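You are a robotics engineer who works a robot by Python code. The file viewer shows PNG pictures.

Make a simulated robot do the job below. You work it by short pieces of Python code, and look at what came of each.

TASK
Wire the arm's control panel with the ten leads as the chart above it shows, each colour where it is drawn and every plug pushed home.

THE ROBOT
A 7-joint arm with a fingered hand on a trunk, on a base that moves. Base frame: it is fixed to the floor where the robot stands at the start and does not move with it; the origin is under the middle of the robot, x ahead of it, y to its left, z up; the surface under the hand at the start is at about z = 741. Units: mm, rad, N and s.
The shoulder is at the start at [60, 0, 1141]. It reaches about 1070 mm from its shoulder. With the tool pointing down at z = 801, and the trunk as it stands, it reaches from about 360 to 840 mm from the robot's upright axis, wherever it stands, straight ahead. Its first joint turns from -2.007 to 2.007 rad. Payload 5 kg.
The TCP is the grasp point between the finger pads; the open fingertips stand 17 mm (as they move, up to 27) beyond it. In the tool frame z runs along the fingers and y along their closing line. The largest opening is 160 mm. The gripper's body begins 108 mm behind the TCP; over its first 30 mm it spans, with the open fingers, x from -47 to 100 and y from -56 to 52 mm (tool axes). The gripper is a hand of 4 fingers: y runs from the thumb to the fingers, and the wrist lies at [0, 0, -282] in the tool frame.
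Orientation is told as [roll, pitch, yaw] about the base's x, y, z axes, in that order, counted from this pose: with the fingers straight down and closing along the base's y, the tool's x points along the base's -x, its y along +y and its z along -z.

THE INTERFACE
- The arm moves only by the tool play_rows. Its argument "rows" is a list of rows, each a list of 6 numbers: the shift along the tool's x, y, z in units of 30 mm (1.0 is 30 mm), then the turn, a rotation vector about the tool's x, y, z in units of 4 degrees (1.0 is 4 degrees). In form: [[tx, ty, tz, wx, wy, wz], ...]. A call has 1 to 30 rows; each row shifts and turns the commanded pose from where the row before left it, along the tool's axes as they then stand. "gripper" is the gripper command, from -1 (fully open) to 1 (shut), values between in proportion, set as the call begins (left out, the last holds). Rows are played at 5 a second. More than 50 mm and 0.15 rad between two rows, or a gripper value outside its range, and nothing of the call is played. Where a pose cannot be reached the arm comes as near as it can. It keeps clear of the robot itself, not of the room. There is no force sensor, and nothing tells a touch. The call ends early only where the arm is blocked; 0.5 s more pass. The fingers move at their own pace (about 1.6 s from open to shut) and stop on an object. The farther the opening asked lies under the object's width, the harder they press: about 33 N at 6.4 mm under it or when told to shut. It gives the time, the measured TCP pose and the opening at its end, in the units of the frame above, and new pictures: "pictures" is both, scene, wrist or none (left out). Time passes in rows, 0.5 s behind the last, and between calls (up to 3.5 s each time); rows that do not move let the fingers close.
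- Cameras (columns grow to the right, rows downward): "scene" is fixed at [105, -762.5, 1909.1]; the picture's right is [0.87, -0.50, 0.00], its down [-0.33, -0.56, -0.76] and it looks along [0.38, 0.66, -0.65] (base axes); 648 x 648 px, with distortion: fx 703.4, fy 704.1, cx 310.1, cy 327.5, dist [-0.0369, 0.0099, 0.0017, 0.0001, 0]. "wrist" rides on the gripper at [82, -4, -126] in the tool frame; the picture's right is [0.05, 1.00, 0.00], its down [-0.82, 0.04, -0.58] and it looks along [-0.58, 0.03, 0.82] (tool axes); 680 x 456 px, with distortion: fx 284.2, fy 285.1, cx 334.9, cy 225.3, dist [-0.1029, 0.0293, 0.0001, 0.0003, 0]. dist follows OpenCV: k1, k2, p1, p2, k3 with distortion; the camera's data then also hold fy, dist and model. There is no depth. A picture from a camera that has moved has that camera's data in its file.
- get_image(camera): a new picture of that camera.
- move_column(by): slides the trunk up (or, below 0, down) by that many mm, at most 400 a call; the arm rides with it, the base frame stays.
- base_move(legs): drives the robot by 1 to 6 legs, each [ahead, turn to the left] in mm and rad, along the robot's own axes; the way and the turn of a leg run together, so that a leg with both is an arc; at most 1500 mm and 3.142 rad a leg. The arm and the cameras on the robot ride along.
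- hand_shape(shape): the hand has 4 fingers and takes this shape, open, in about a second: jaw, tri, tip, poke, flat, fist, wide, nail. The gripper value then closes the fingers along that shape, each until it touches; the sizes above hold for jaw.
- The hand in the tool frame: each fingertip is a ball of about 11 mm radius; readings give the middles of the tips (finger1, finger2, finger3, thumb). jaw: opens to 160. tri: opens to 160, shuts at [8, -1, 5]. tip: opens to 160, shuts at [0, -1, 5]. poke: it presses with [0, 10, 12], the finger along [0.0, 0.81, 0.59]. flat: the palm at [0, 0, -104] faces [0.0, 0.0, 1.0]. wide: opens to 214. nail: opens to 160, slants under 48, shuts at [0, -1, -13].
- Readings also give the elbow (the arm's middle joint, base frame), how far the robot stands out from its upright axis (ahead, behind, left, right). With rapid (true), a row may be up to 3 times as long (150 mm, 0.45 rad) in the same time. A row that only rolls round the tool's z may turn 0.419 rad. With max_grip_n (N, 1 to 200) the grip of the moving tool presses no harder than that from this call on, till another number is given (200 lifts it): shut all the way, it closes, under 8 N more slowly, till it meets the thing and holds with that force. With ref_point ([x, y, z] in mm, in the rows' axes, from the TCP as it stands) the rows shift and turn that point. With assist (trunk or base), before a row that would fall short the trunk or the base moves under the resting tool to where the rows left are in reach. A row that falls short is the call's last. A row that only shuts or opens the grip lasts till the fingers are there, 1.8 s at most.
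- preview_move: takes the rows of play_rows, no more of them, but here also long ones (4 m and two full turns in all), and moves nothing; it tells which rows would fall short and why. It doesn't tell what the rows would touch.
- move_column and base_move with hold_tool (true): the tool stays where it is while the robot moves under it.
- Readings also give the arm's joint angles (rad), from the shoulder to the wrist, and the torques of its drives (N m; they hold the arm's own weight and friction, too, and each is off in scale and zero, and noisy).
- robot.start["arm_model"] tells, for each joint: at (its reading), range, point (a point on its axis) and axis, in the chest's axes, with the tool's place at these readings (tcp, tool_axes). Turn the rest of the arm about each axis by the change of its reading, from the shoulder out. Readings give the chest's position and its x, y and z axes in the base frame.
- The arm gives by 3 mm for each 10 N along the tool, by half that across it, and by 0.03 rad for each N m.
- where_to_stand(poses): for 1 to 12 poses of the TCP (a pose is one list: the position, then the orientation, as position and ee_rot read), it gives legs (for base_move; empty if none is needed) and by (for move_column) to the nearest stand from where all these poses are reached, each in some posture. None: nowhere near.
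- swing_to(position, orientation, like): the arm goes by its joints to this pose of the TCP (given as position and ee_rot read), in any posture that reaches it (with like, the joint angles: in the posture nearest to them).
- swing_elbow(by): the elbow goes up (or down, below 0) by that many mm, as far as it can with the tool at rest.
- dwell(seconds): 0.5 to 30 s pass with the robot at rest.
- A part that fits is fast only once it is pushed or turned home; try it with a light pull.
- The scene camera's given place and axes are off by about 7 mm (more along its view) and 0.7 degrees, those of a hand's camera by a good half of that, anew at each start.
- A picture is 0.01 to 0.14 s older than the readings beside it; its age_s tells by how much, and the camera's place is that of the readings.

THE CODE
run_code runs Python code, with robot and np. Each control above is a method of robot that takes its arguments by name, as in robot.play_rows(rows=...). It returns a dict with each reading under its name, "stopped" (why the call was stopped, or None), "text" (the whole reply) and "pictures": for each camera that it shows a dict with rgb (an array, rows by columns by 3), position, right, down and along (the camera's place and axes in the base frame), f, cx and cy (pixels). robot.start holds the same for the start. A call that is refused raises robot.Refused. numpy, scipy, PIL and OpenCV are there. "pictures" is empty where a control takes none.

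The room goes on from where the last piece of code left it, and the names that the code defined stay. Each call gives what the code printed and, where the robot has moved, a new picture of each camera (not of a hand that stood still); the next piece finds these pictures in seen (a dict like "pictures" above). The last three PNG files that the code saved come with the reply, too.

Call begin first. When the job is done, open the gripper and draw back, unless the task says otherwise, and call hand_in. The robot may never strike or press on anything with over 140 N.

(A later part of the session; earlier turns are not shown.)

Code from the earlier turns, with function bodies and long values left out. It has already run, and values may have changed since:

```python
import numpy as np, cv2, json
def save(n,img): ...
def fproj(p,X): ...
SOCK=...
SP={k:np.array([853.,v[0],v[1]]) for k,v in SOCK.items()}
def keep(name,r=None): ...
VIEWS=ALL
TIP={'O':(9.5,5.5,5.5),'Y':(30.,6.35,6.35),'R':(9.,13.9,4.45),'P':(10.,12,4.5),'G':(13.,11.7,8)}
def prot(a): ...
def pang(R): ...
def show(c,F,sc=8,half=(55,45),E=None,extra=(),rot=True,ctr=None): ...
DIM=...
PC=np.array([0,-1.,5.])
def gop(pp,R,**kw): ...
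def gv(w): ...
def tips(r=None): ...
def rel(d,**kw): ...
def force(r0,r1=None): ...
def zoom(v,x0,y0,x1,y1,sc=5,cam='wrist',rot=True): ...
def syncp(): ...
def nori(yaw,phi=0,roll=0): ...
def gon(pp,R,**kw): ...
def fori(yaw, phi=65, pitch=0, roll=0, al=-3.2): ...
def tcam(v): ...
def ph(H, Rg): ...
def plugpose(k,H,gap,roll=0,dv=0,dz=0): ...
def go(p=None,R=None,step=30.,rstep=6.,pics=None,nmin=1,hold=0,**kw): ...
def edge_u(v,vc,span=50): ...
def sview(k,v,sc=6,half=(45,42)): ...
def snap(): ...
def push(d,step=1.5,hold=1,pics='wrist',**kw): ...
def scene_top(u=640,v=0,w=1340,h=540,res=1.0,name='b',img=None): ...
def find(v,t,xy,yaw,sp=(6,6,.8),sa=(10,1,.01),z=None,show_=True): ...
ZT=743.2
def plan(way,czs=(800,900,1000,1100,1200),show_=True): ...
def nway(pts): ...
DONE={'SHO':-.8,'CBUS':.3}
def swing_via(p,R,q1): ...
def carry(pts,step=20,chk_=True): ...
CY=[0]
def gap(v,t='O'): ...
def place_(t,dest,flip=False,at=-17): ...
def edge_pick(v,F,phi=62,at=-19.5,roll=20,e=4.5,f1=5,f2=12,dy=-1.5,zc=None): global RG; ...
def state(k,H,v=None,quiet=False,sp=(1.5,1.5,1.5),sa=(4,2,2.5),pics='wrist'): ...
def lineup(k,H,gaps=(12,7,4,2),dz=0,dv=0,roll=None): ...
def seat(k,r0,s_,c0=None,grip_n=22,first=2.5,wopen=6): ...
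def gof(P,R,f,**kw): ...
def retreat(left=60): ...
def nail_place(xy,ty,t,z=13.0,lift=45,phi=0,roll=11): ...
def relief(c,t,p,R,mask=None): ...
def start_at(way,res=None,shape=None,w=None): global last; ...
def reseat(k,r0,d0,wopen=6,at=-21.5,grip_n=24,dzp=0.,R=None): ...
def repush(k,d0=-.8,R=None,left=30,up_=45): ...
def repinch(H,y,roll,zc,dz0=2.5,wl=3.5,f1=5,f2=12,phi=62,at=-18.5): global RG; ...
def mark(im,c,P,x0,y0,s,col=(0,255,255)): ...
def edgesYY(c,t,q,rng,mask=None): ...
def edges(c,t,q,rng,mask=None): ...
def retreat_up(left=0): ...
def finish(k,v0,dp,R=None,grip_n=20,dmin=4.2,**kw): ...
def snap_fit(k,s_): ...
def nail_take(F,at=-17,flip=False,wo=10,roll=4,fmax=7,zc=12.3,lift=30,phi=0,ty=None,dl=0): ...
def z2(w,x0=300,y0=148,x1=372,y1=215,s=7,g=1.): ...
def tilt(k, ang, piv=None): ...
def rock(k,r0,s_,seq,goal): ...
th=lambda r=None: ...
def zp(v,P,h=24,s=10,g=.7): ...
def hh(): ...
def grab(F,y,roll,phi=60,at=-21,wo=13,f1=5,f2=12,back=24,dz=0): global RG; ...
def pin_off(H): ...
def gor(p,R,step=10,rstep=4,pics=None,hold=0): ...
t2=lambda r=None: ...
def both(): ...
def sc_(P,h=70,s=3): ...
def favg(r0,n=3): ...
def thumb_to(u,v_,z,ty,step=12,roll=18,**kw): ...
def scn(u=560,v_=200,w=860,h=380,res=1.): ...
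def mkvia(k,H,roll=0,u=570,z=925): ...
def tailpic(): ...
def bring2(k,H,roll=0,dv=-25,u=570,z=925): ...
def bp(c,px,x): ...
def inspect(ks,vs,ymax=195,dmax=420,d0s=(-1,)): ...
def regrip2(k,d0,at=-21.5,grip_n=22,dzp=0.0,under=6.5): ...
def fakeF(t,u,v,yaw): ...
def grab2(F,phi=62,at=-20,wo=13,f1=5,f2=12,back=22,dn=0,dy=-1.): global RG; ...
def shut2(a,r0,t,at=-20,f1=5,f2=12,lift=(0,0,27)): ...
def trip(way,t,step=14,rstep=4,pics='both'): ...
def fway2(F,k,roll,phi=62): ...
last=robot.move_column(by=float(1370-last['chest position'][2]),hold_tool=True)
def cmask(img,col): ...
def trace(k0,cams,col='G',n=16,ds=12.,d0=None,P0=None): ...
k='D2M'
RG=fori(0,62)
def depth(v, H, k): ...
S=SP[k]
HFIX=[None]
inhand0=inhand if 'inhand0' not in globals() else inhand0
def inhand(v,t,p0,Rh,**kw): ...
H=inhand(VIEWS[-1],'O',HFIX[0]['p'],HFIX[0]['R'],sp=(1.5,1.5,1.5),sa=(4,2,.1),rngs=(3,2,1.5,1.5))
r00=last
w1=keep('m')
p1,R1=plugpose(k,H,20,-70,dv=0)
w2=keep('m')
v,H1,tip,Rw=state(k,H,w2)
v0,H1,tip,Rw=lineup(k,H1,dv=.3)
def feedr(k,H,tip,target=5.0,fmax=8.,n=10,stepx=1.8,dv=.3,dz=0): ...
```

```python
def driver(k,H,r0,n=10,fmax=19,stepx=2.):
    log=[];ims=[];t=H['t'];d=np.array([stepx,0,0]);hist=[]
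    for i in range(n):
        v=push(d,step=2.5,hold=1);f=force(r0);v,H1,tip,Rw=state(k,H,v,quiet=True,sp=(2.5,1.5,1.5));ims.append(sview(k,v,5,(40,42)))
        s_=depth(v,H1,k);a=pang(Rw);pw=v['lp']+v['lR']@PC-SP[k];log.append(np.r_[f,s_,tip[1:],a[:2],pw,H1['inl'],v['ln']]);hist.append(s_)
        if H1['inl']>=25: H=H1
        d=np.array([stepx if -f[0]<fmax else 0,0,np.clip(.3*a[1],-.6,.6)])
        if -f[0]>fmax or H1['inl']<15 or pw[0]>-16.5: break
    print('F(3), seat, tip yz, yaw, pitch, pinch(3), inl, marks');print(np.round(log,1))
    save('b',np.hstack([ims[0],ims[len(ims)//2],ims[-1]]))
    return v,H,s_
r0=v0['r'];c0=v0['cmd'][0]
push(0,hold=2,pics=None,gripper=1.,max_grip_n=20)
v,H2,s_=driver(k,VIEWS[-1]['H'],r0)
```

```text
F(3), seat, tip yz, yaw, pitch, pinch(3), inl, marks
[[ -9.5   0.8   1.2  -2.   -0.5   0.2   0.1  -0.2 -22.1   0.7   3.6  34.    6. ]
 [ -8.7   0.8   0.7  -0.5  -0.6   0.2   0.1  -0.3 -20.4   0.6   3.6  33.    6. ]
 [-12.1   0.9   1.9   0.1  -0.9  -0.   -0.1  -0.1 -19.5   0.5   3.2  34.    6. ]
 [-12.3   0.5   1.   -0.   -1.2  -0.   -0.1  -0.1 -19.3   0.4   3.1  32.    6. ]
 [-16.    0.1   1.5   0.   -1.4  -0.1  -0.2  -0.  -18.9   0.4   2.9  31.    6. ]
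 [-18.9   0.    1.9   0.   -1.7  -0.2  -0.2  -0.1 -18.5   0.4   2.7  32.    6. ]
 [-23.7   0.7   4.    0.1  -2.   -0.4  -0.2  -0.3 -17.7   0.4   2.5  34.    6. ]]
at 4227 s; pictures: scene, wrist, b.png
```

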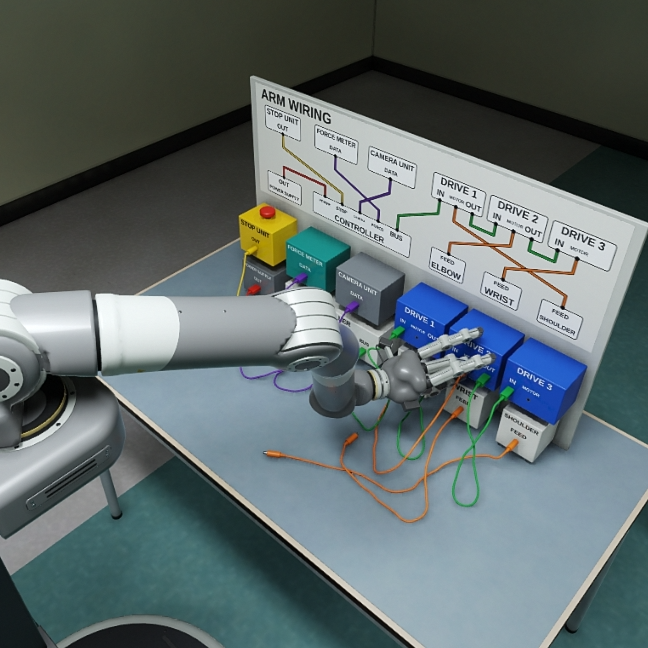

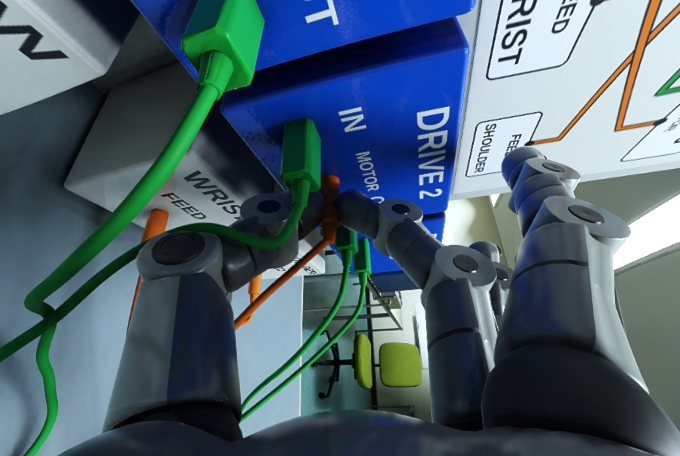

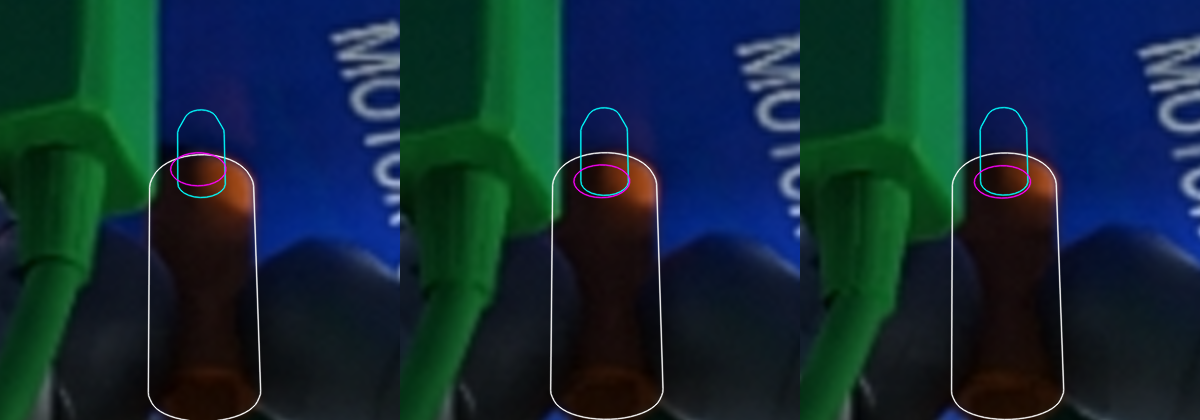

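```python
def letgor(k,r0,wopen=6,left=7):
    t=SOCK[k][2];W=DIM[t][1];f=force(r0)
    push([-(-f[0]-5)/1.75,0,0],step=3,pics=None);print('eased',force(r0))
    push(0,hold=4,pics=None,gripper=gv(W+wopen),max_grip_n=200);r1=last
    ws=[push([-8,0,0],step=3)];ws.append(push([-12,left*.6,0],step=4));f1=force(r1);ws.append(push([-14,left*.4,0],step=4));print(f1,force(r1))
    save('a',np.hstack([zoom(w,220,90,420,330,2.5,rot=False) for w in ws]));syncp();return ws
HFIX[0]=None
ws=letgor(k,r0)
```

```text
eased [-3.57  1.47 -0.55]
[ 2.48 -0.87 -0.08] [ 4.98 -1.08 -0.54]
at 4234 s; pictures: scene, wrist, a.png
```

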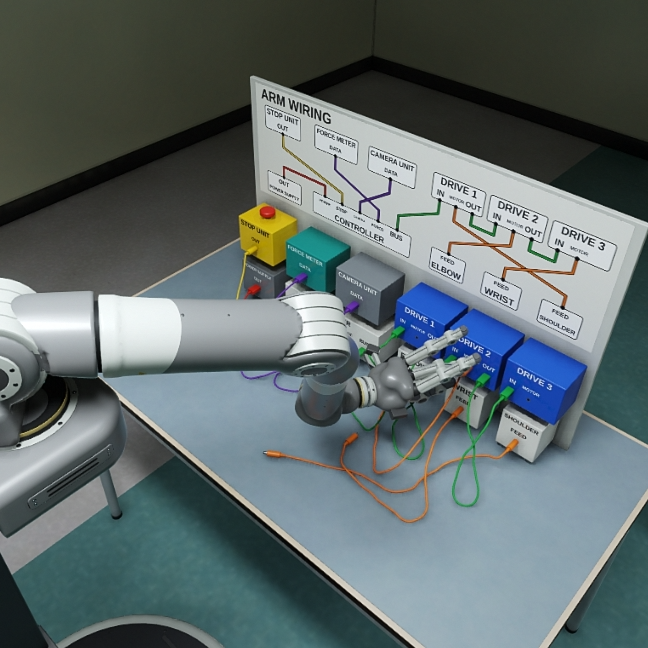

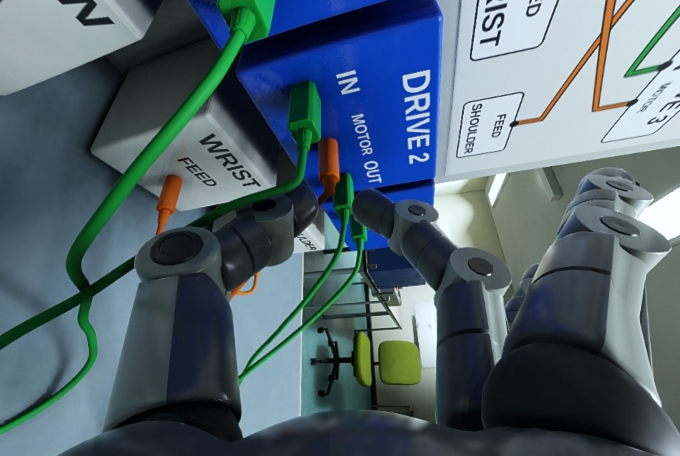

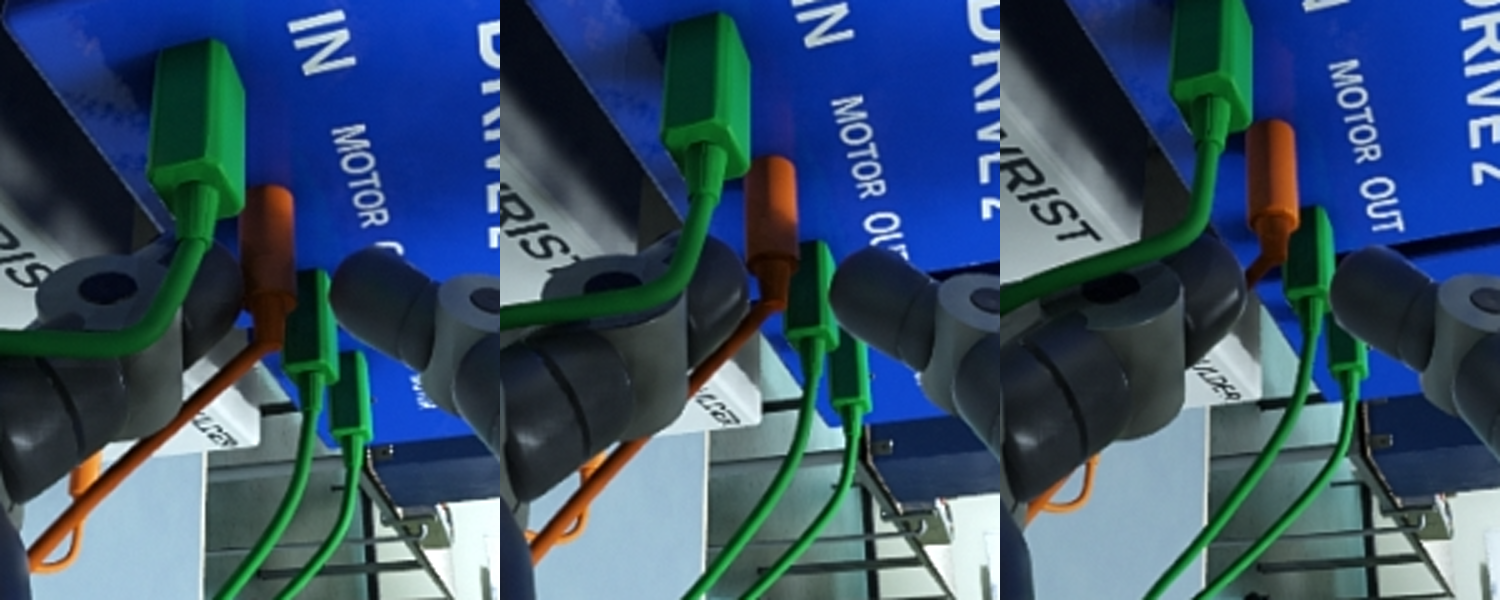

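```python
rel([-30,0,4],step=8,pics='wrist',hold=1);va=keep('i')
rel([-50,0,15],step=12,pics='wrist',hold=1);vb=keep('i')
gop(S+[-170,0,60],fori(0,55,0,-25),step=14);gop(S+[-120,0,55],fori(0,48),step=14,hold=1);vc=snap()
gop(S+[-150,70,70],fori(0,48),step=14,hold=1);vd=snap()
out,ims=inspect(['D1IN','D1OUT','D2IN','D2M','D2OUT','D3IN','ELB','WRI','SHO'],[va,vb,vc,vd])
save('a',vc['wrist']['rgb'])
gop([600,-100,1010],fori(0,20),step=20,hold=1,gripper=gv(90));ve=snap()
scene_top(640,-230,700,540,1.7)
```

```text
D1IN seat [0.27 0.01 0.04] ang [ 0.02 -0.18  0.94] views 2 inl 200 / 204 sd 0.15
D1OUT seat [-0.05  0.08  0.33] ang [ 0.42 -0.84  1.01] views 2 inl 192 / 194 sd 0.16
D2IN seat [-0.24 -0.08  0.59] ang [-0.01 -0.16 -0.59] views 4 inl 315 / 417 sd 0.07
D2M seat [-0.11 -0.05  0.18] ang [ 0.52 -1.25 -0.76] views 4 inl 345 / 348 sd 0.09
D2OUT seat [-0.1  -0.58  0.21] ang [-0.25 -0.26 -3.73] views 4 inl 268 / 344 sd 0.10
D3IN seat [ 0.12 -0.1   0.09] ang [ 0.01 -1.15 -1.  ] views 3 inl 229 / 251 sd 0.11
ELB seat [-0.6   0.18  0.19] ang [ 0.48 -2.19 -0.08] views 2 inl 97 / 110 sd 0.24
WRI seat [-0.01 -0.07 -0.18] ang [ 0.89  1.3  -0.31] views 4 inl 247 / 264 sd 0.13
SHO seat [-0.77 -0.16  0.01] ang [-2.01 -0.35  0.07] views 1 inl 57 / 58 sd 0.39
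at 4245 s; pictures: scene, wrist, a.png, b.png
```

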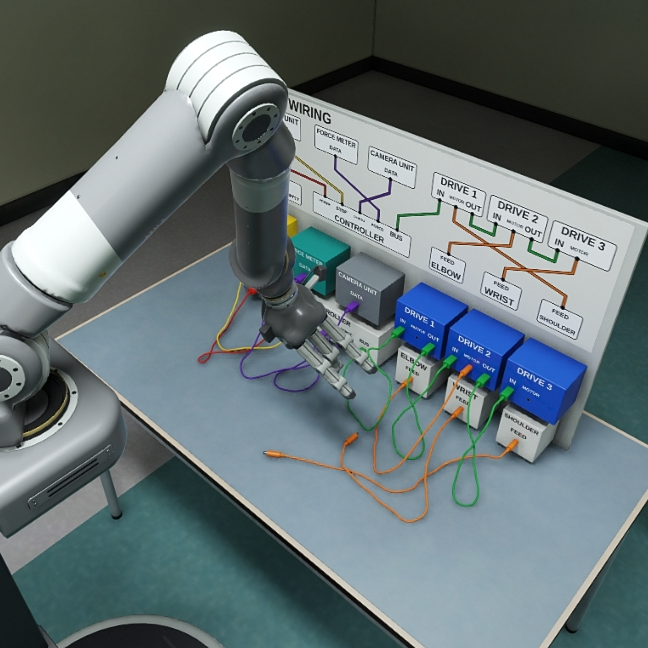

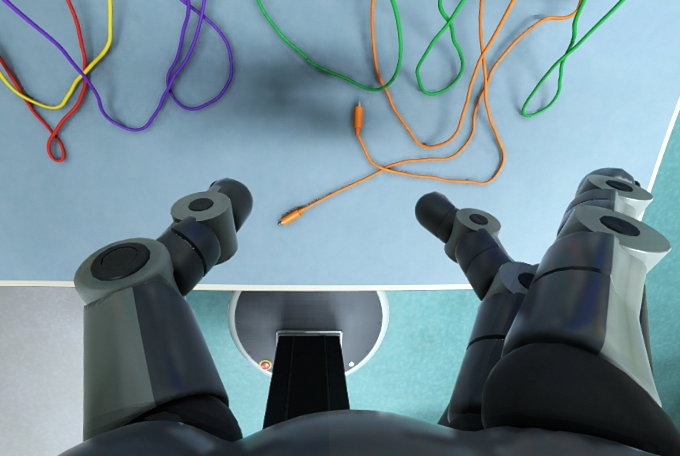

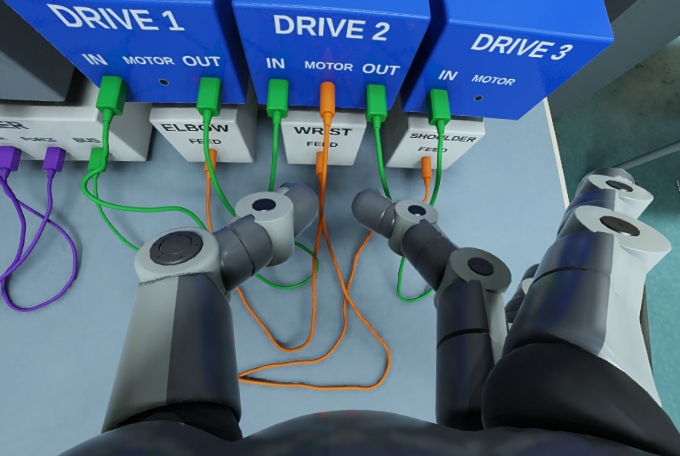

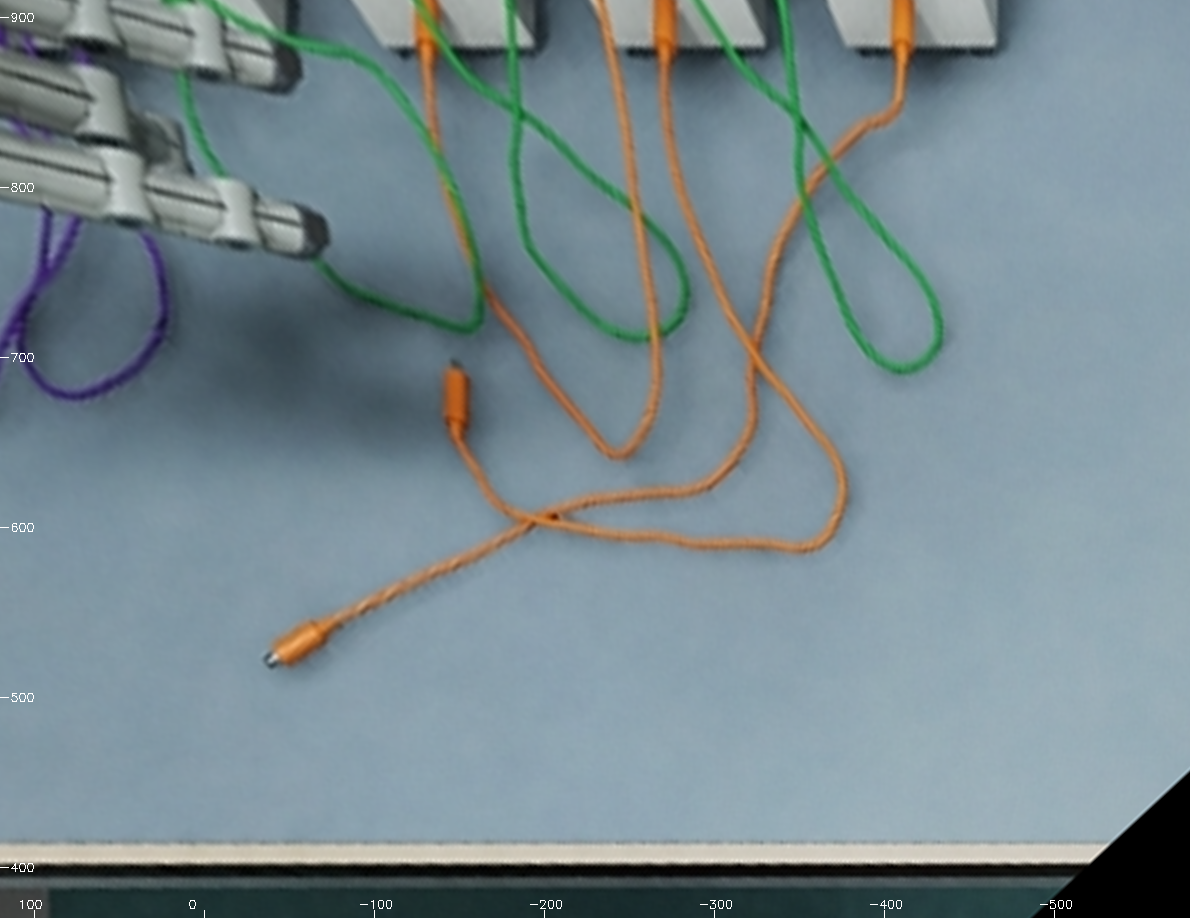

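```python
DONE['D2M']=-.1
pts=[(660,-148,170,0),(675,-148,12,0),(640,-160,60,5),(540,-230,50,25),(520,-250,32,25)]
way=nway(pts);res=plan(way,(900,1000,1100))
start_at(way,res,'nail',DIM['O'][1]+12)
gon([675,-148,ZT+50],nori(0),pics='both',hold=2,gripper=gv(DIM['O'][1]+12));v=keep('pre')
F=find(v,'O',(690,-148),0)
save('a',show(v['cam'],F,6,(60,60),E=F['E'][0]))
```

```text
plan cz 1000 margin 0.44 q6min 0.76 [ 0.1   0.49  0.    1.55 -0.36  1.3  -2.04] [ 0.35  0.44 -0.    2.05 -0.2   0.76 -2.56]
plan cz 900 margin 0.36 q6min 1.03 [ 0.1   0.42  0.    1.39 -0.47  1.59 -2.15] [ 0.35  0.27 -0.    1.99 -0.28  1.03 -2.64]
swing [0.112, 0.499, 0.016, 1.543, -0.367, 1.3, -2.046] chest 1002.2
O p [ 688.53 -149.96  749.81] ang [-0.29  0.19 -0.  ] dim [27.9 12.  12.   0.7] n 116 115 mad 0.15 sd [0.29 0.06 0.46 0.17 0.91 0.01]
at 4259 s; pictures: scene, wrist, a.png
```

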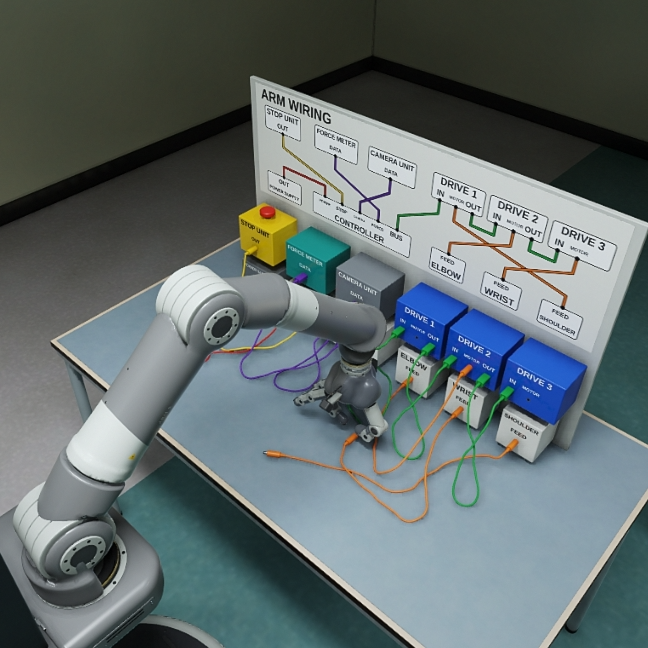

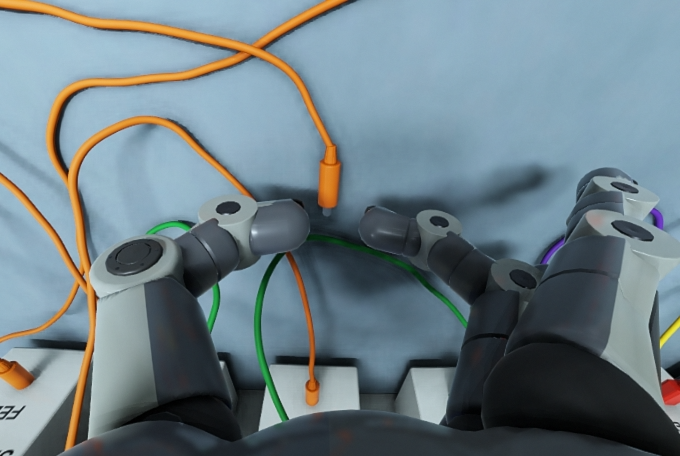

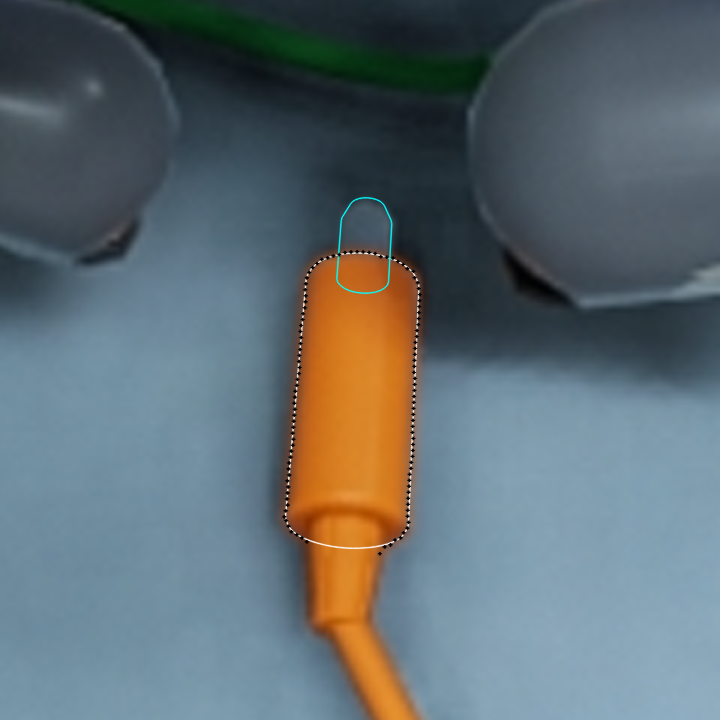

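```python
nail_take(F,at=-15,wo=10,roll=4,fmax=7,zc=10.8)
CY[0]=0
carry([None,(600,-150,55,10),(500,-200,42,26),(470,-220,32,28)],step=12)
F=place_('O',(468,-222,28),at=-15)
scene_top(600,-230,700,500,1.5,name='c')
```

```text
down 12.6 [ 0.63 -0.65  0.4 ] tips [23.07 13.45 22.2  11.9 ]
shut 6.3
up 3.3
margin 0.35 q6 0.67
carried [0.438, 0.349, 0.126, 2.215, -0.25, 0.677, -2.503] 3.3
O p [ 479.26 -209.65  748.55] ang [29.3   0.25  0.  ] dim [27.9 12.  12.   0.7] n 110 110 mad 0.15 sd [0.23 0.23 0.49 0.26 0.92 0.01]
e0 56.2
at 4279 s; pictures: scene, wrist, a.png, b.png, c.png
```

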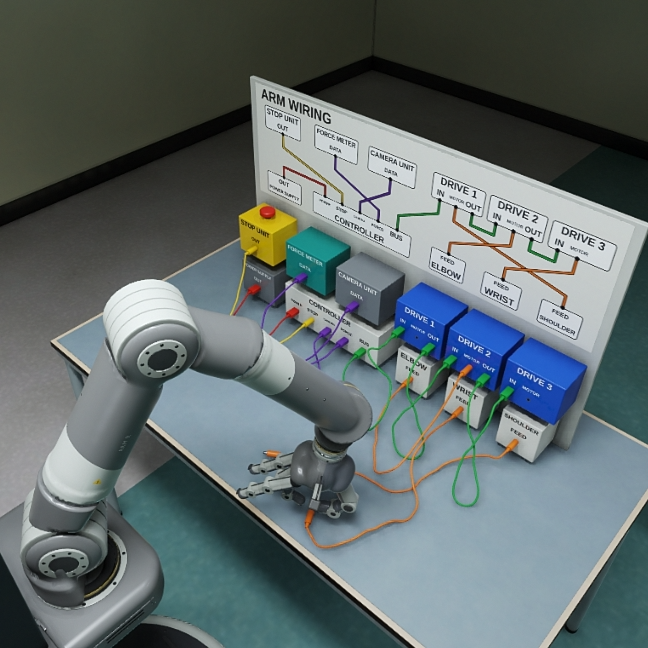

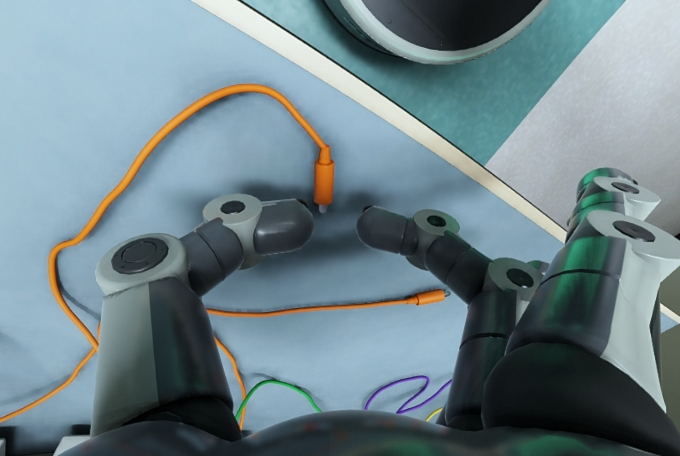

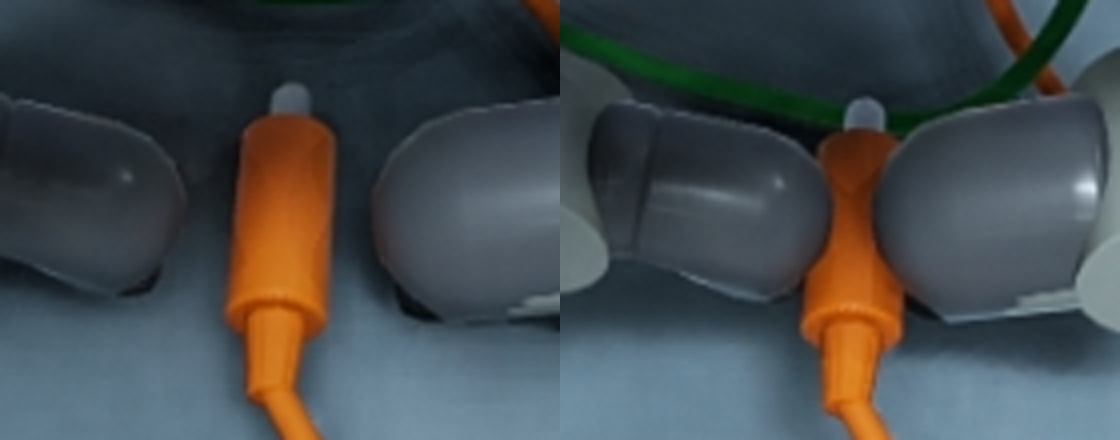

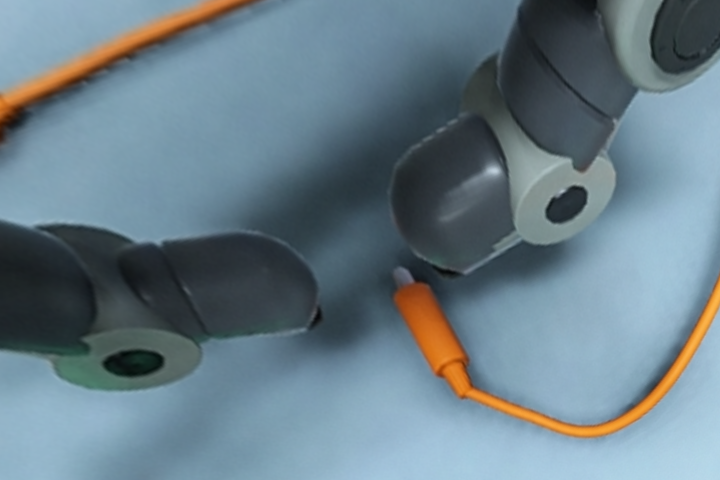

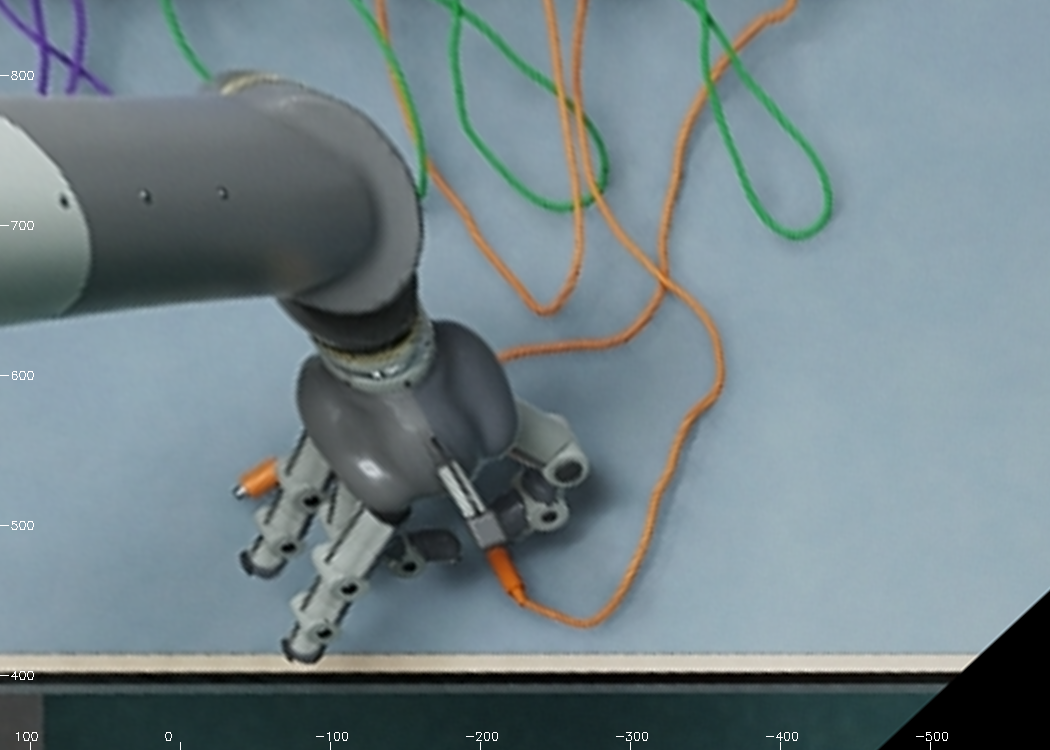

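```python
c=F['p']-15*F['R'][:,0]
for p,R in nway([(c[0],c[1],60,28),(c[0],c[1],75,-60),(c[0],c[1],55,-151)])[1:]: go(p,R,step=20,rstep=7)
go(pics='wrist',hold=2,gripper=gv(24));v=keep('pre');F=find(v,'O',F['p'],29)
nail_take(F,at=-15,flip=True,wo=10,roll=4,fmax=7,zc=10.8,lift=20)
CY[0]=-151
carry([None,(440,-205,36,-100),(420,-180,32,-83)],step=9)
F=place_('O',(416,-165,-83),flip=True,at=-15)
print(edge_u(VIEWS[-1],-130,30))
```

```text
O p [ 480.56 -212.56  749.09] ang [29.22 -0.08  0.  ] dim [27.9 12.  12.   0.7] n 103 103 mad 0.17 sd [0.23 0.15 0.58 0.2  0.84 0.01]
down 11.8 [-0.2   1.47  2.63] tips [21.99 12.35 18.19 11.42]
shut 5.8
up 5.1
margin 0.18 q6 0.60
carried [0.143, 0.239, -0.131, 2.389, -0.091, 0.599, -0.611] 5.0
O p [ 413.97 -148.54  748.98] ang [98.97  0.12 -0.  ] dim [27.9 12.  12.   0.7] n 72 71 mad 0.06 sd [0.19 0.33 0.66 0.25 0.87 0.01]
e0 11.5
(np.float64(416.9166666666667), np.float64(405.75))
at 4305 s; pictures: scene, wrist, a.png, b.png
```

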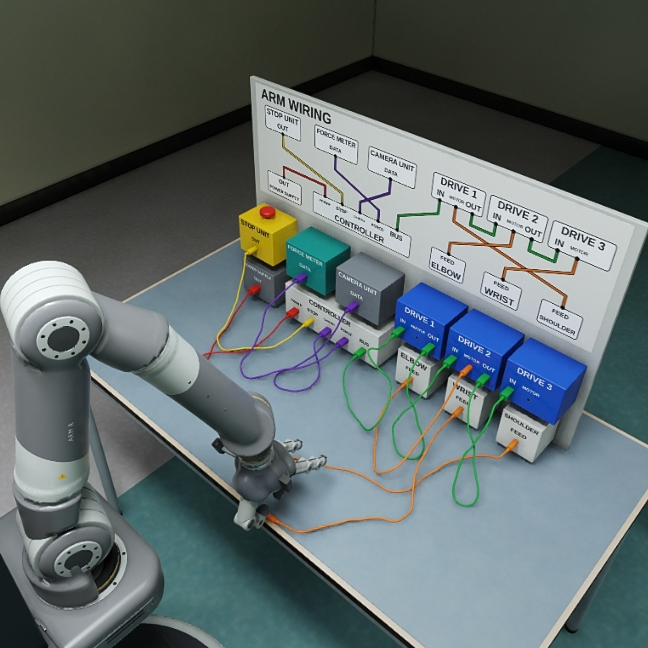

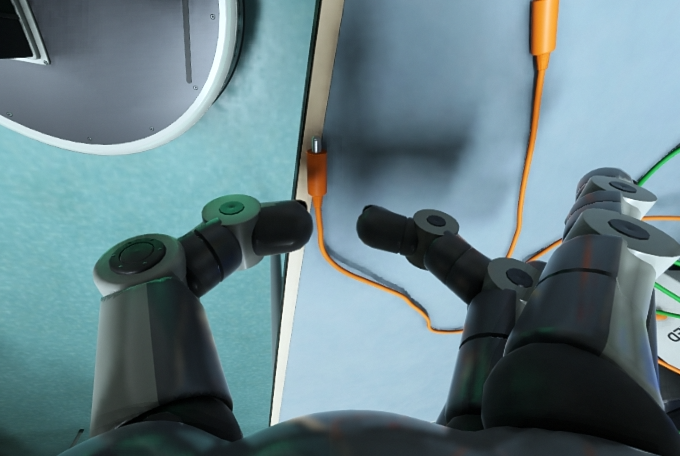

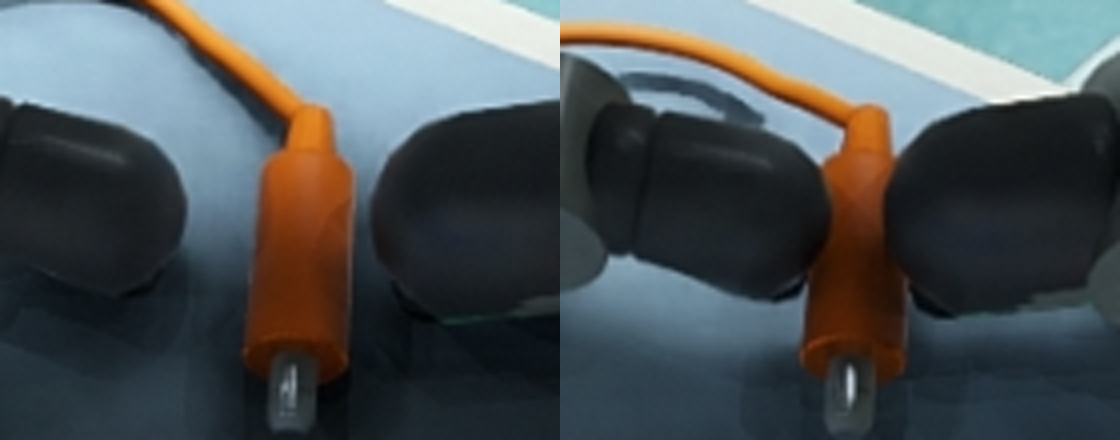

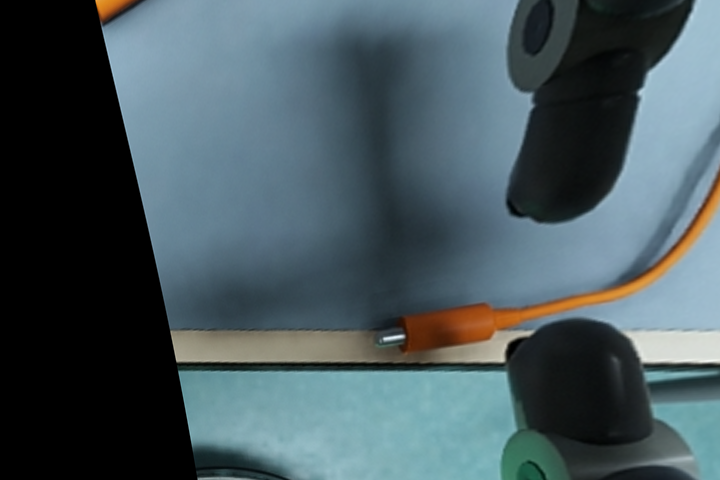

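```python
k='D3M'
way=fway2(F,k,22);res=plan(way,(1300,1370))
start_at(way,res,'tip',30)
y=pang(F['R'])[0];c=F['p']-21*F['R'][:,0]
gop(np.r_[c[:2],ZT+45],fori(y,62,roll=-8),pics='both',hold=2);v=keep('pre')
F=find(v,'O',F['p'],y);ue_=edge_u(v,F['p'][1]+25,30)[1];print(ue_)
save('a',show(v['cam'],F,6,E=F['E'][0],rot=False))
```

```text
plan cz 1300 margin 0.60 q6min 0.85 [ 0.81  1.2   0.    1.8   0.36  1.47 -2.3 ] [ 0.61  1.36 -0.    1.16  1.75  0.85 -0.75]
plan cz 1370 margin 0.67 q6min 0.85 [ 0.81  1.37  0.    1.66  0.38  1.44 -2.31] [ 0.61  1.54 -0.    0.99  1.76  0.85 -0.76]
swing [0.846, 1.192, 0.037, 1.805, 0.342, 1.436, -2.265] chest 1298.6
O p [ 414.54 -149.09  747.9 ] ang [99.13  0.14 -0.  ] dim [27.9 12.  12.   0.7] n 104 103 mad 0.20 sd [0.09 0.35 0.56 0.27 0.95 0.01]
406.4166666666667
at 4321 s; pictures: scene, wrist, a.png
```

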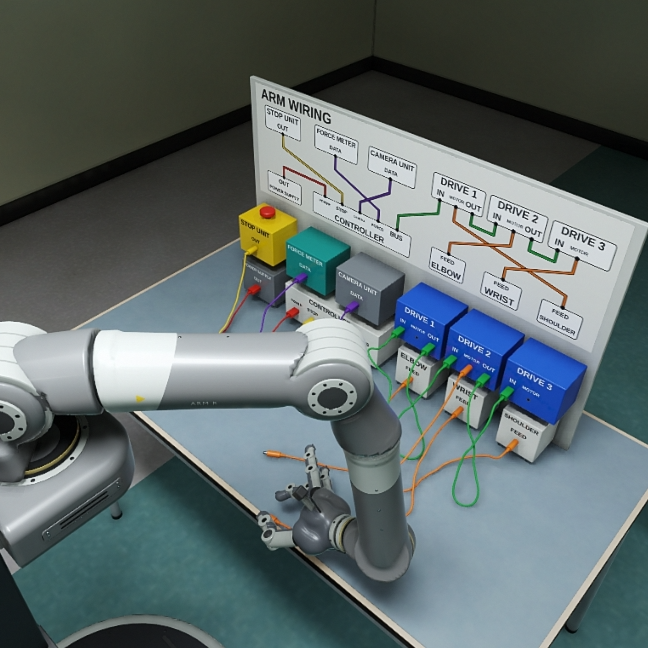

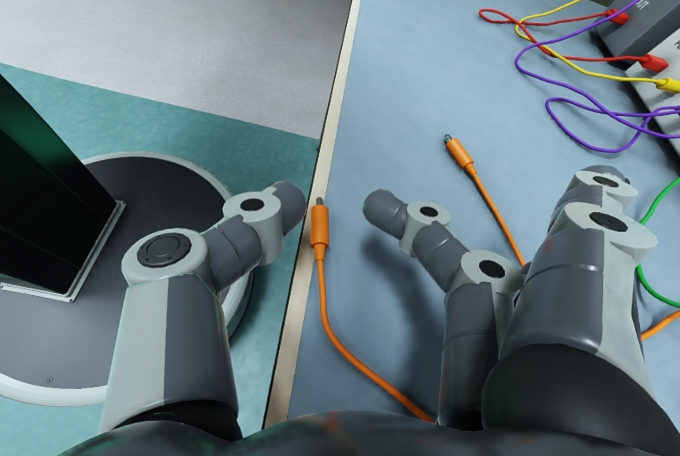

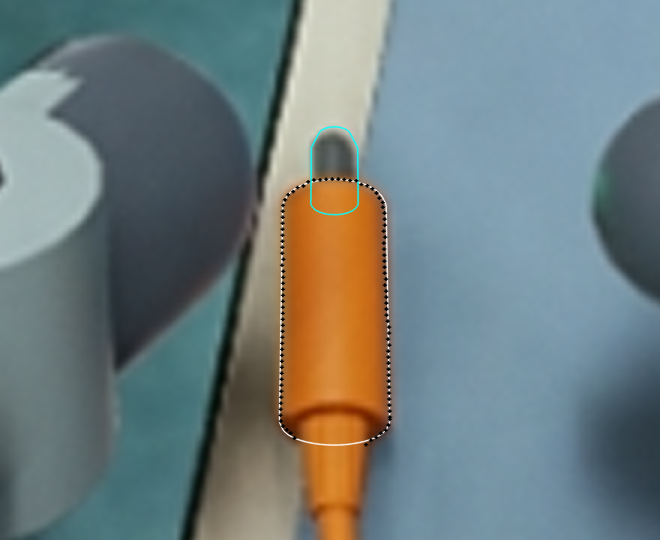

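```python
H=edge_pick(v,F,roll=23,e=4.5,at=-22,zc=4.6)
RG=fori(0,62);H['R']=RG.T@prot(np.r_[pang(RG@H['R'])[:2],0])
for i in range(2):
    push(0,hold=6,pics='wrist');w=VIEWS[-1];H=inhand(w,'O',H['p'],H['R'],sp=(2,2,1.5),sa=(4,3,.1),rngs=(4,3,2,1.5,1.5));ph(H,RG);print('gap %.1f'%gap(w,'O'),pin_off(H),last['opening'])
```

```text
edge 406.4 e0 11.6 shift -7.2
down 3.5/4.6 [-0.6  -0.03 -0.02] [86.15 14.95 38.52 -8.44] off [0.07 1.31]
shut 9.7 5.2 [-0.34  0.16  3.2 ] gap 11.2
up 8.7 gap 10.0
in hand: front [20.31  3.9  -1.58] ang [ 6.28  0.2  -0.  ] n 63 61 mad 0.16 sd [0.55 0.29 0.54 0.95 1.66 0.1 ]
[(-0.0, 61), (-0.0, 59)]
in hand: front [20.16  4.29  0.34] ang [ 5.92  3.45 -0.01] n 63 61 mad 0.20 sd [0.55 0.11 0.62 0.32 2.31 0.1 ]
gap 10.1 [ 0.    2.19 -0.89] 8.8
in hand: front [20.32  4.27  0.17] ang [ 5.87  3.65 -0.01] n 63 61 mad 0.19 sd [0.54 0.12 0.63 0.32 2.29 0.1 ]
gap 10.1 [-0.    2.17 -1.15] 8.8
at 4335 s; pictures: scene, wrist, a.png
```

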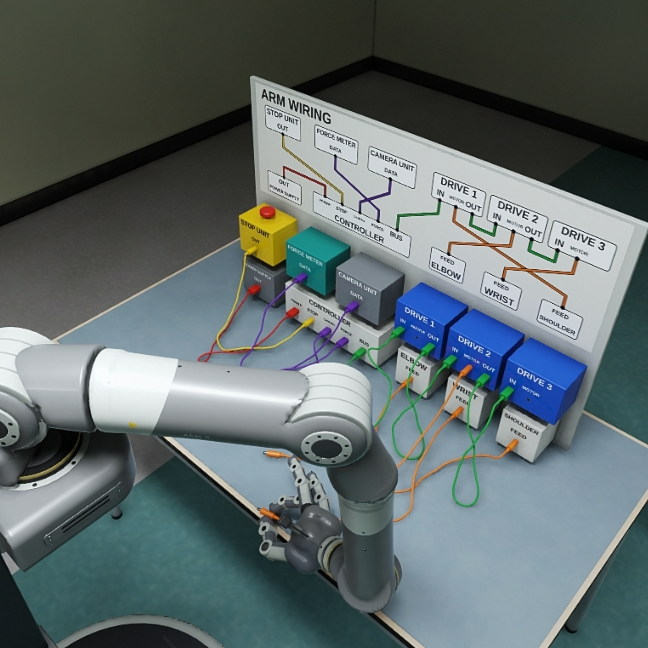

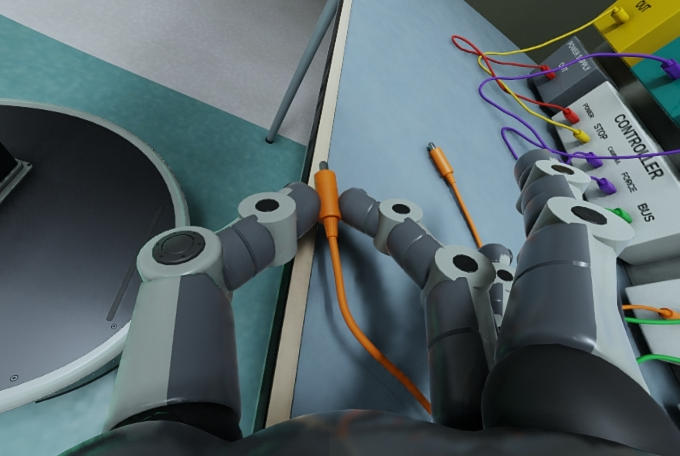

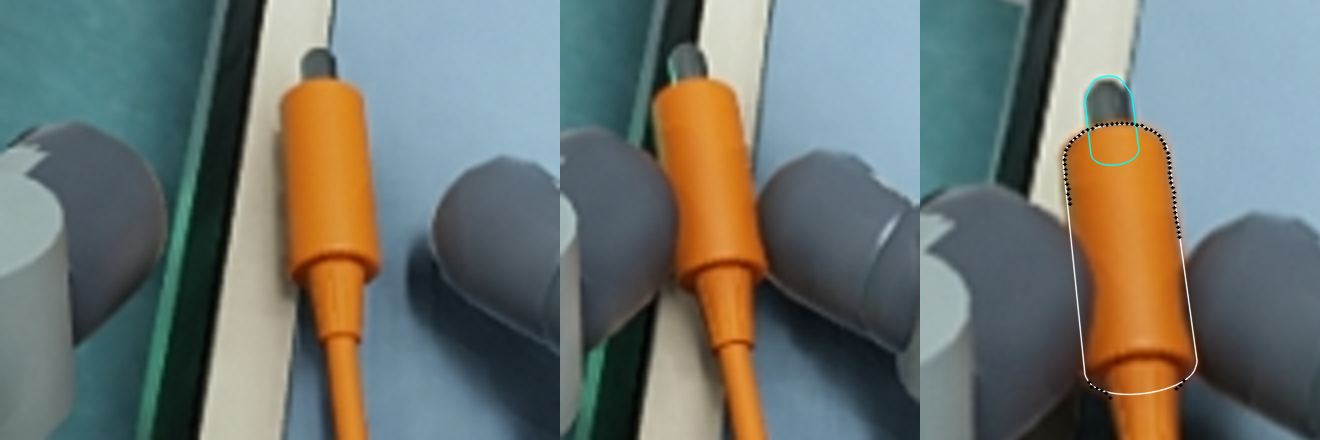

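```python
S=SP[k];n0=len(VIEWS)
trip([([435,-185,ZT+90],fori(95,62,0,-20)),([470,-280,ZT+150],fori(70,62,0,-15)),([530,-400,ZT+180],fori(30,62,0,0)),([620,-450,ZT+188],fori(-3,62,0,20)),(S+[-165,-15,18],fori(-5,62,0,32))],'O',step=13)
for w_ in VIEWS[n0:]:
    h=inhand(w_,'O',H['p'],H['R'],sp=(3,3,3),sa=(6,6,.1),rngs=(5,3,2,1.5,1.5))
    print(np.round(RG@(h['p']-PC),1),np.round(pang(RG@h['R']),1),h['inl'],np.round(fproj(tcam(w_),np.array([h['p'],h['p']-27.9*h['R'][:,0]])).ravel(),1))
```

```text
margin 0.62 q6 1.11 [ 0.8   1.17  0.    1.62  1.72  1.11 -0.93]
gap 10.0 gap 10.3 gap 10.4 gap 9.9 gap 9.9 [20.1  4.3  0.3] [5.5 2.4 0. ] 63 [324.4 174.9 329.6 219.3]
[19.9  4.4  0.8] [5.6 2.6 0. ] 64 [324.3 174.7 329.6 219.3]
[18.8  4.5  2.7] [ 7.3  3.2 -0.1] 58 [324.2 174.2 331.1 219.5]
[19.1  4.4  2.1] [ 6.4  2.9 -0. ] 61 [324.4 174.5 330.5 219.5]
[19.4  4.4  1.7] [ 6.7  2.7 -0.1] 61 [324.3 174.5 330.6 219.3]
at 4346 s; pictures: scene, wrist, a.png
```

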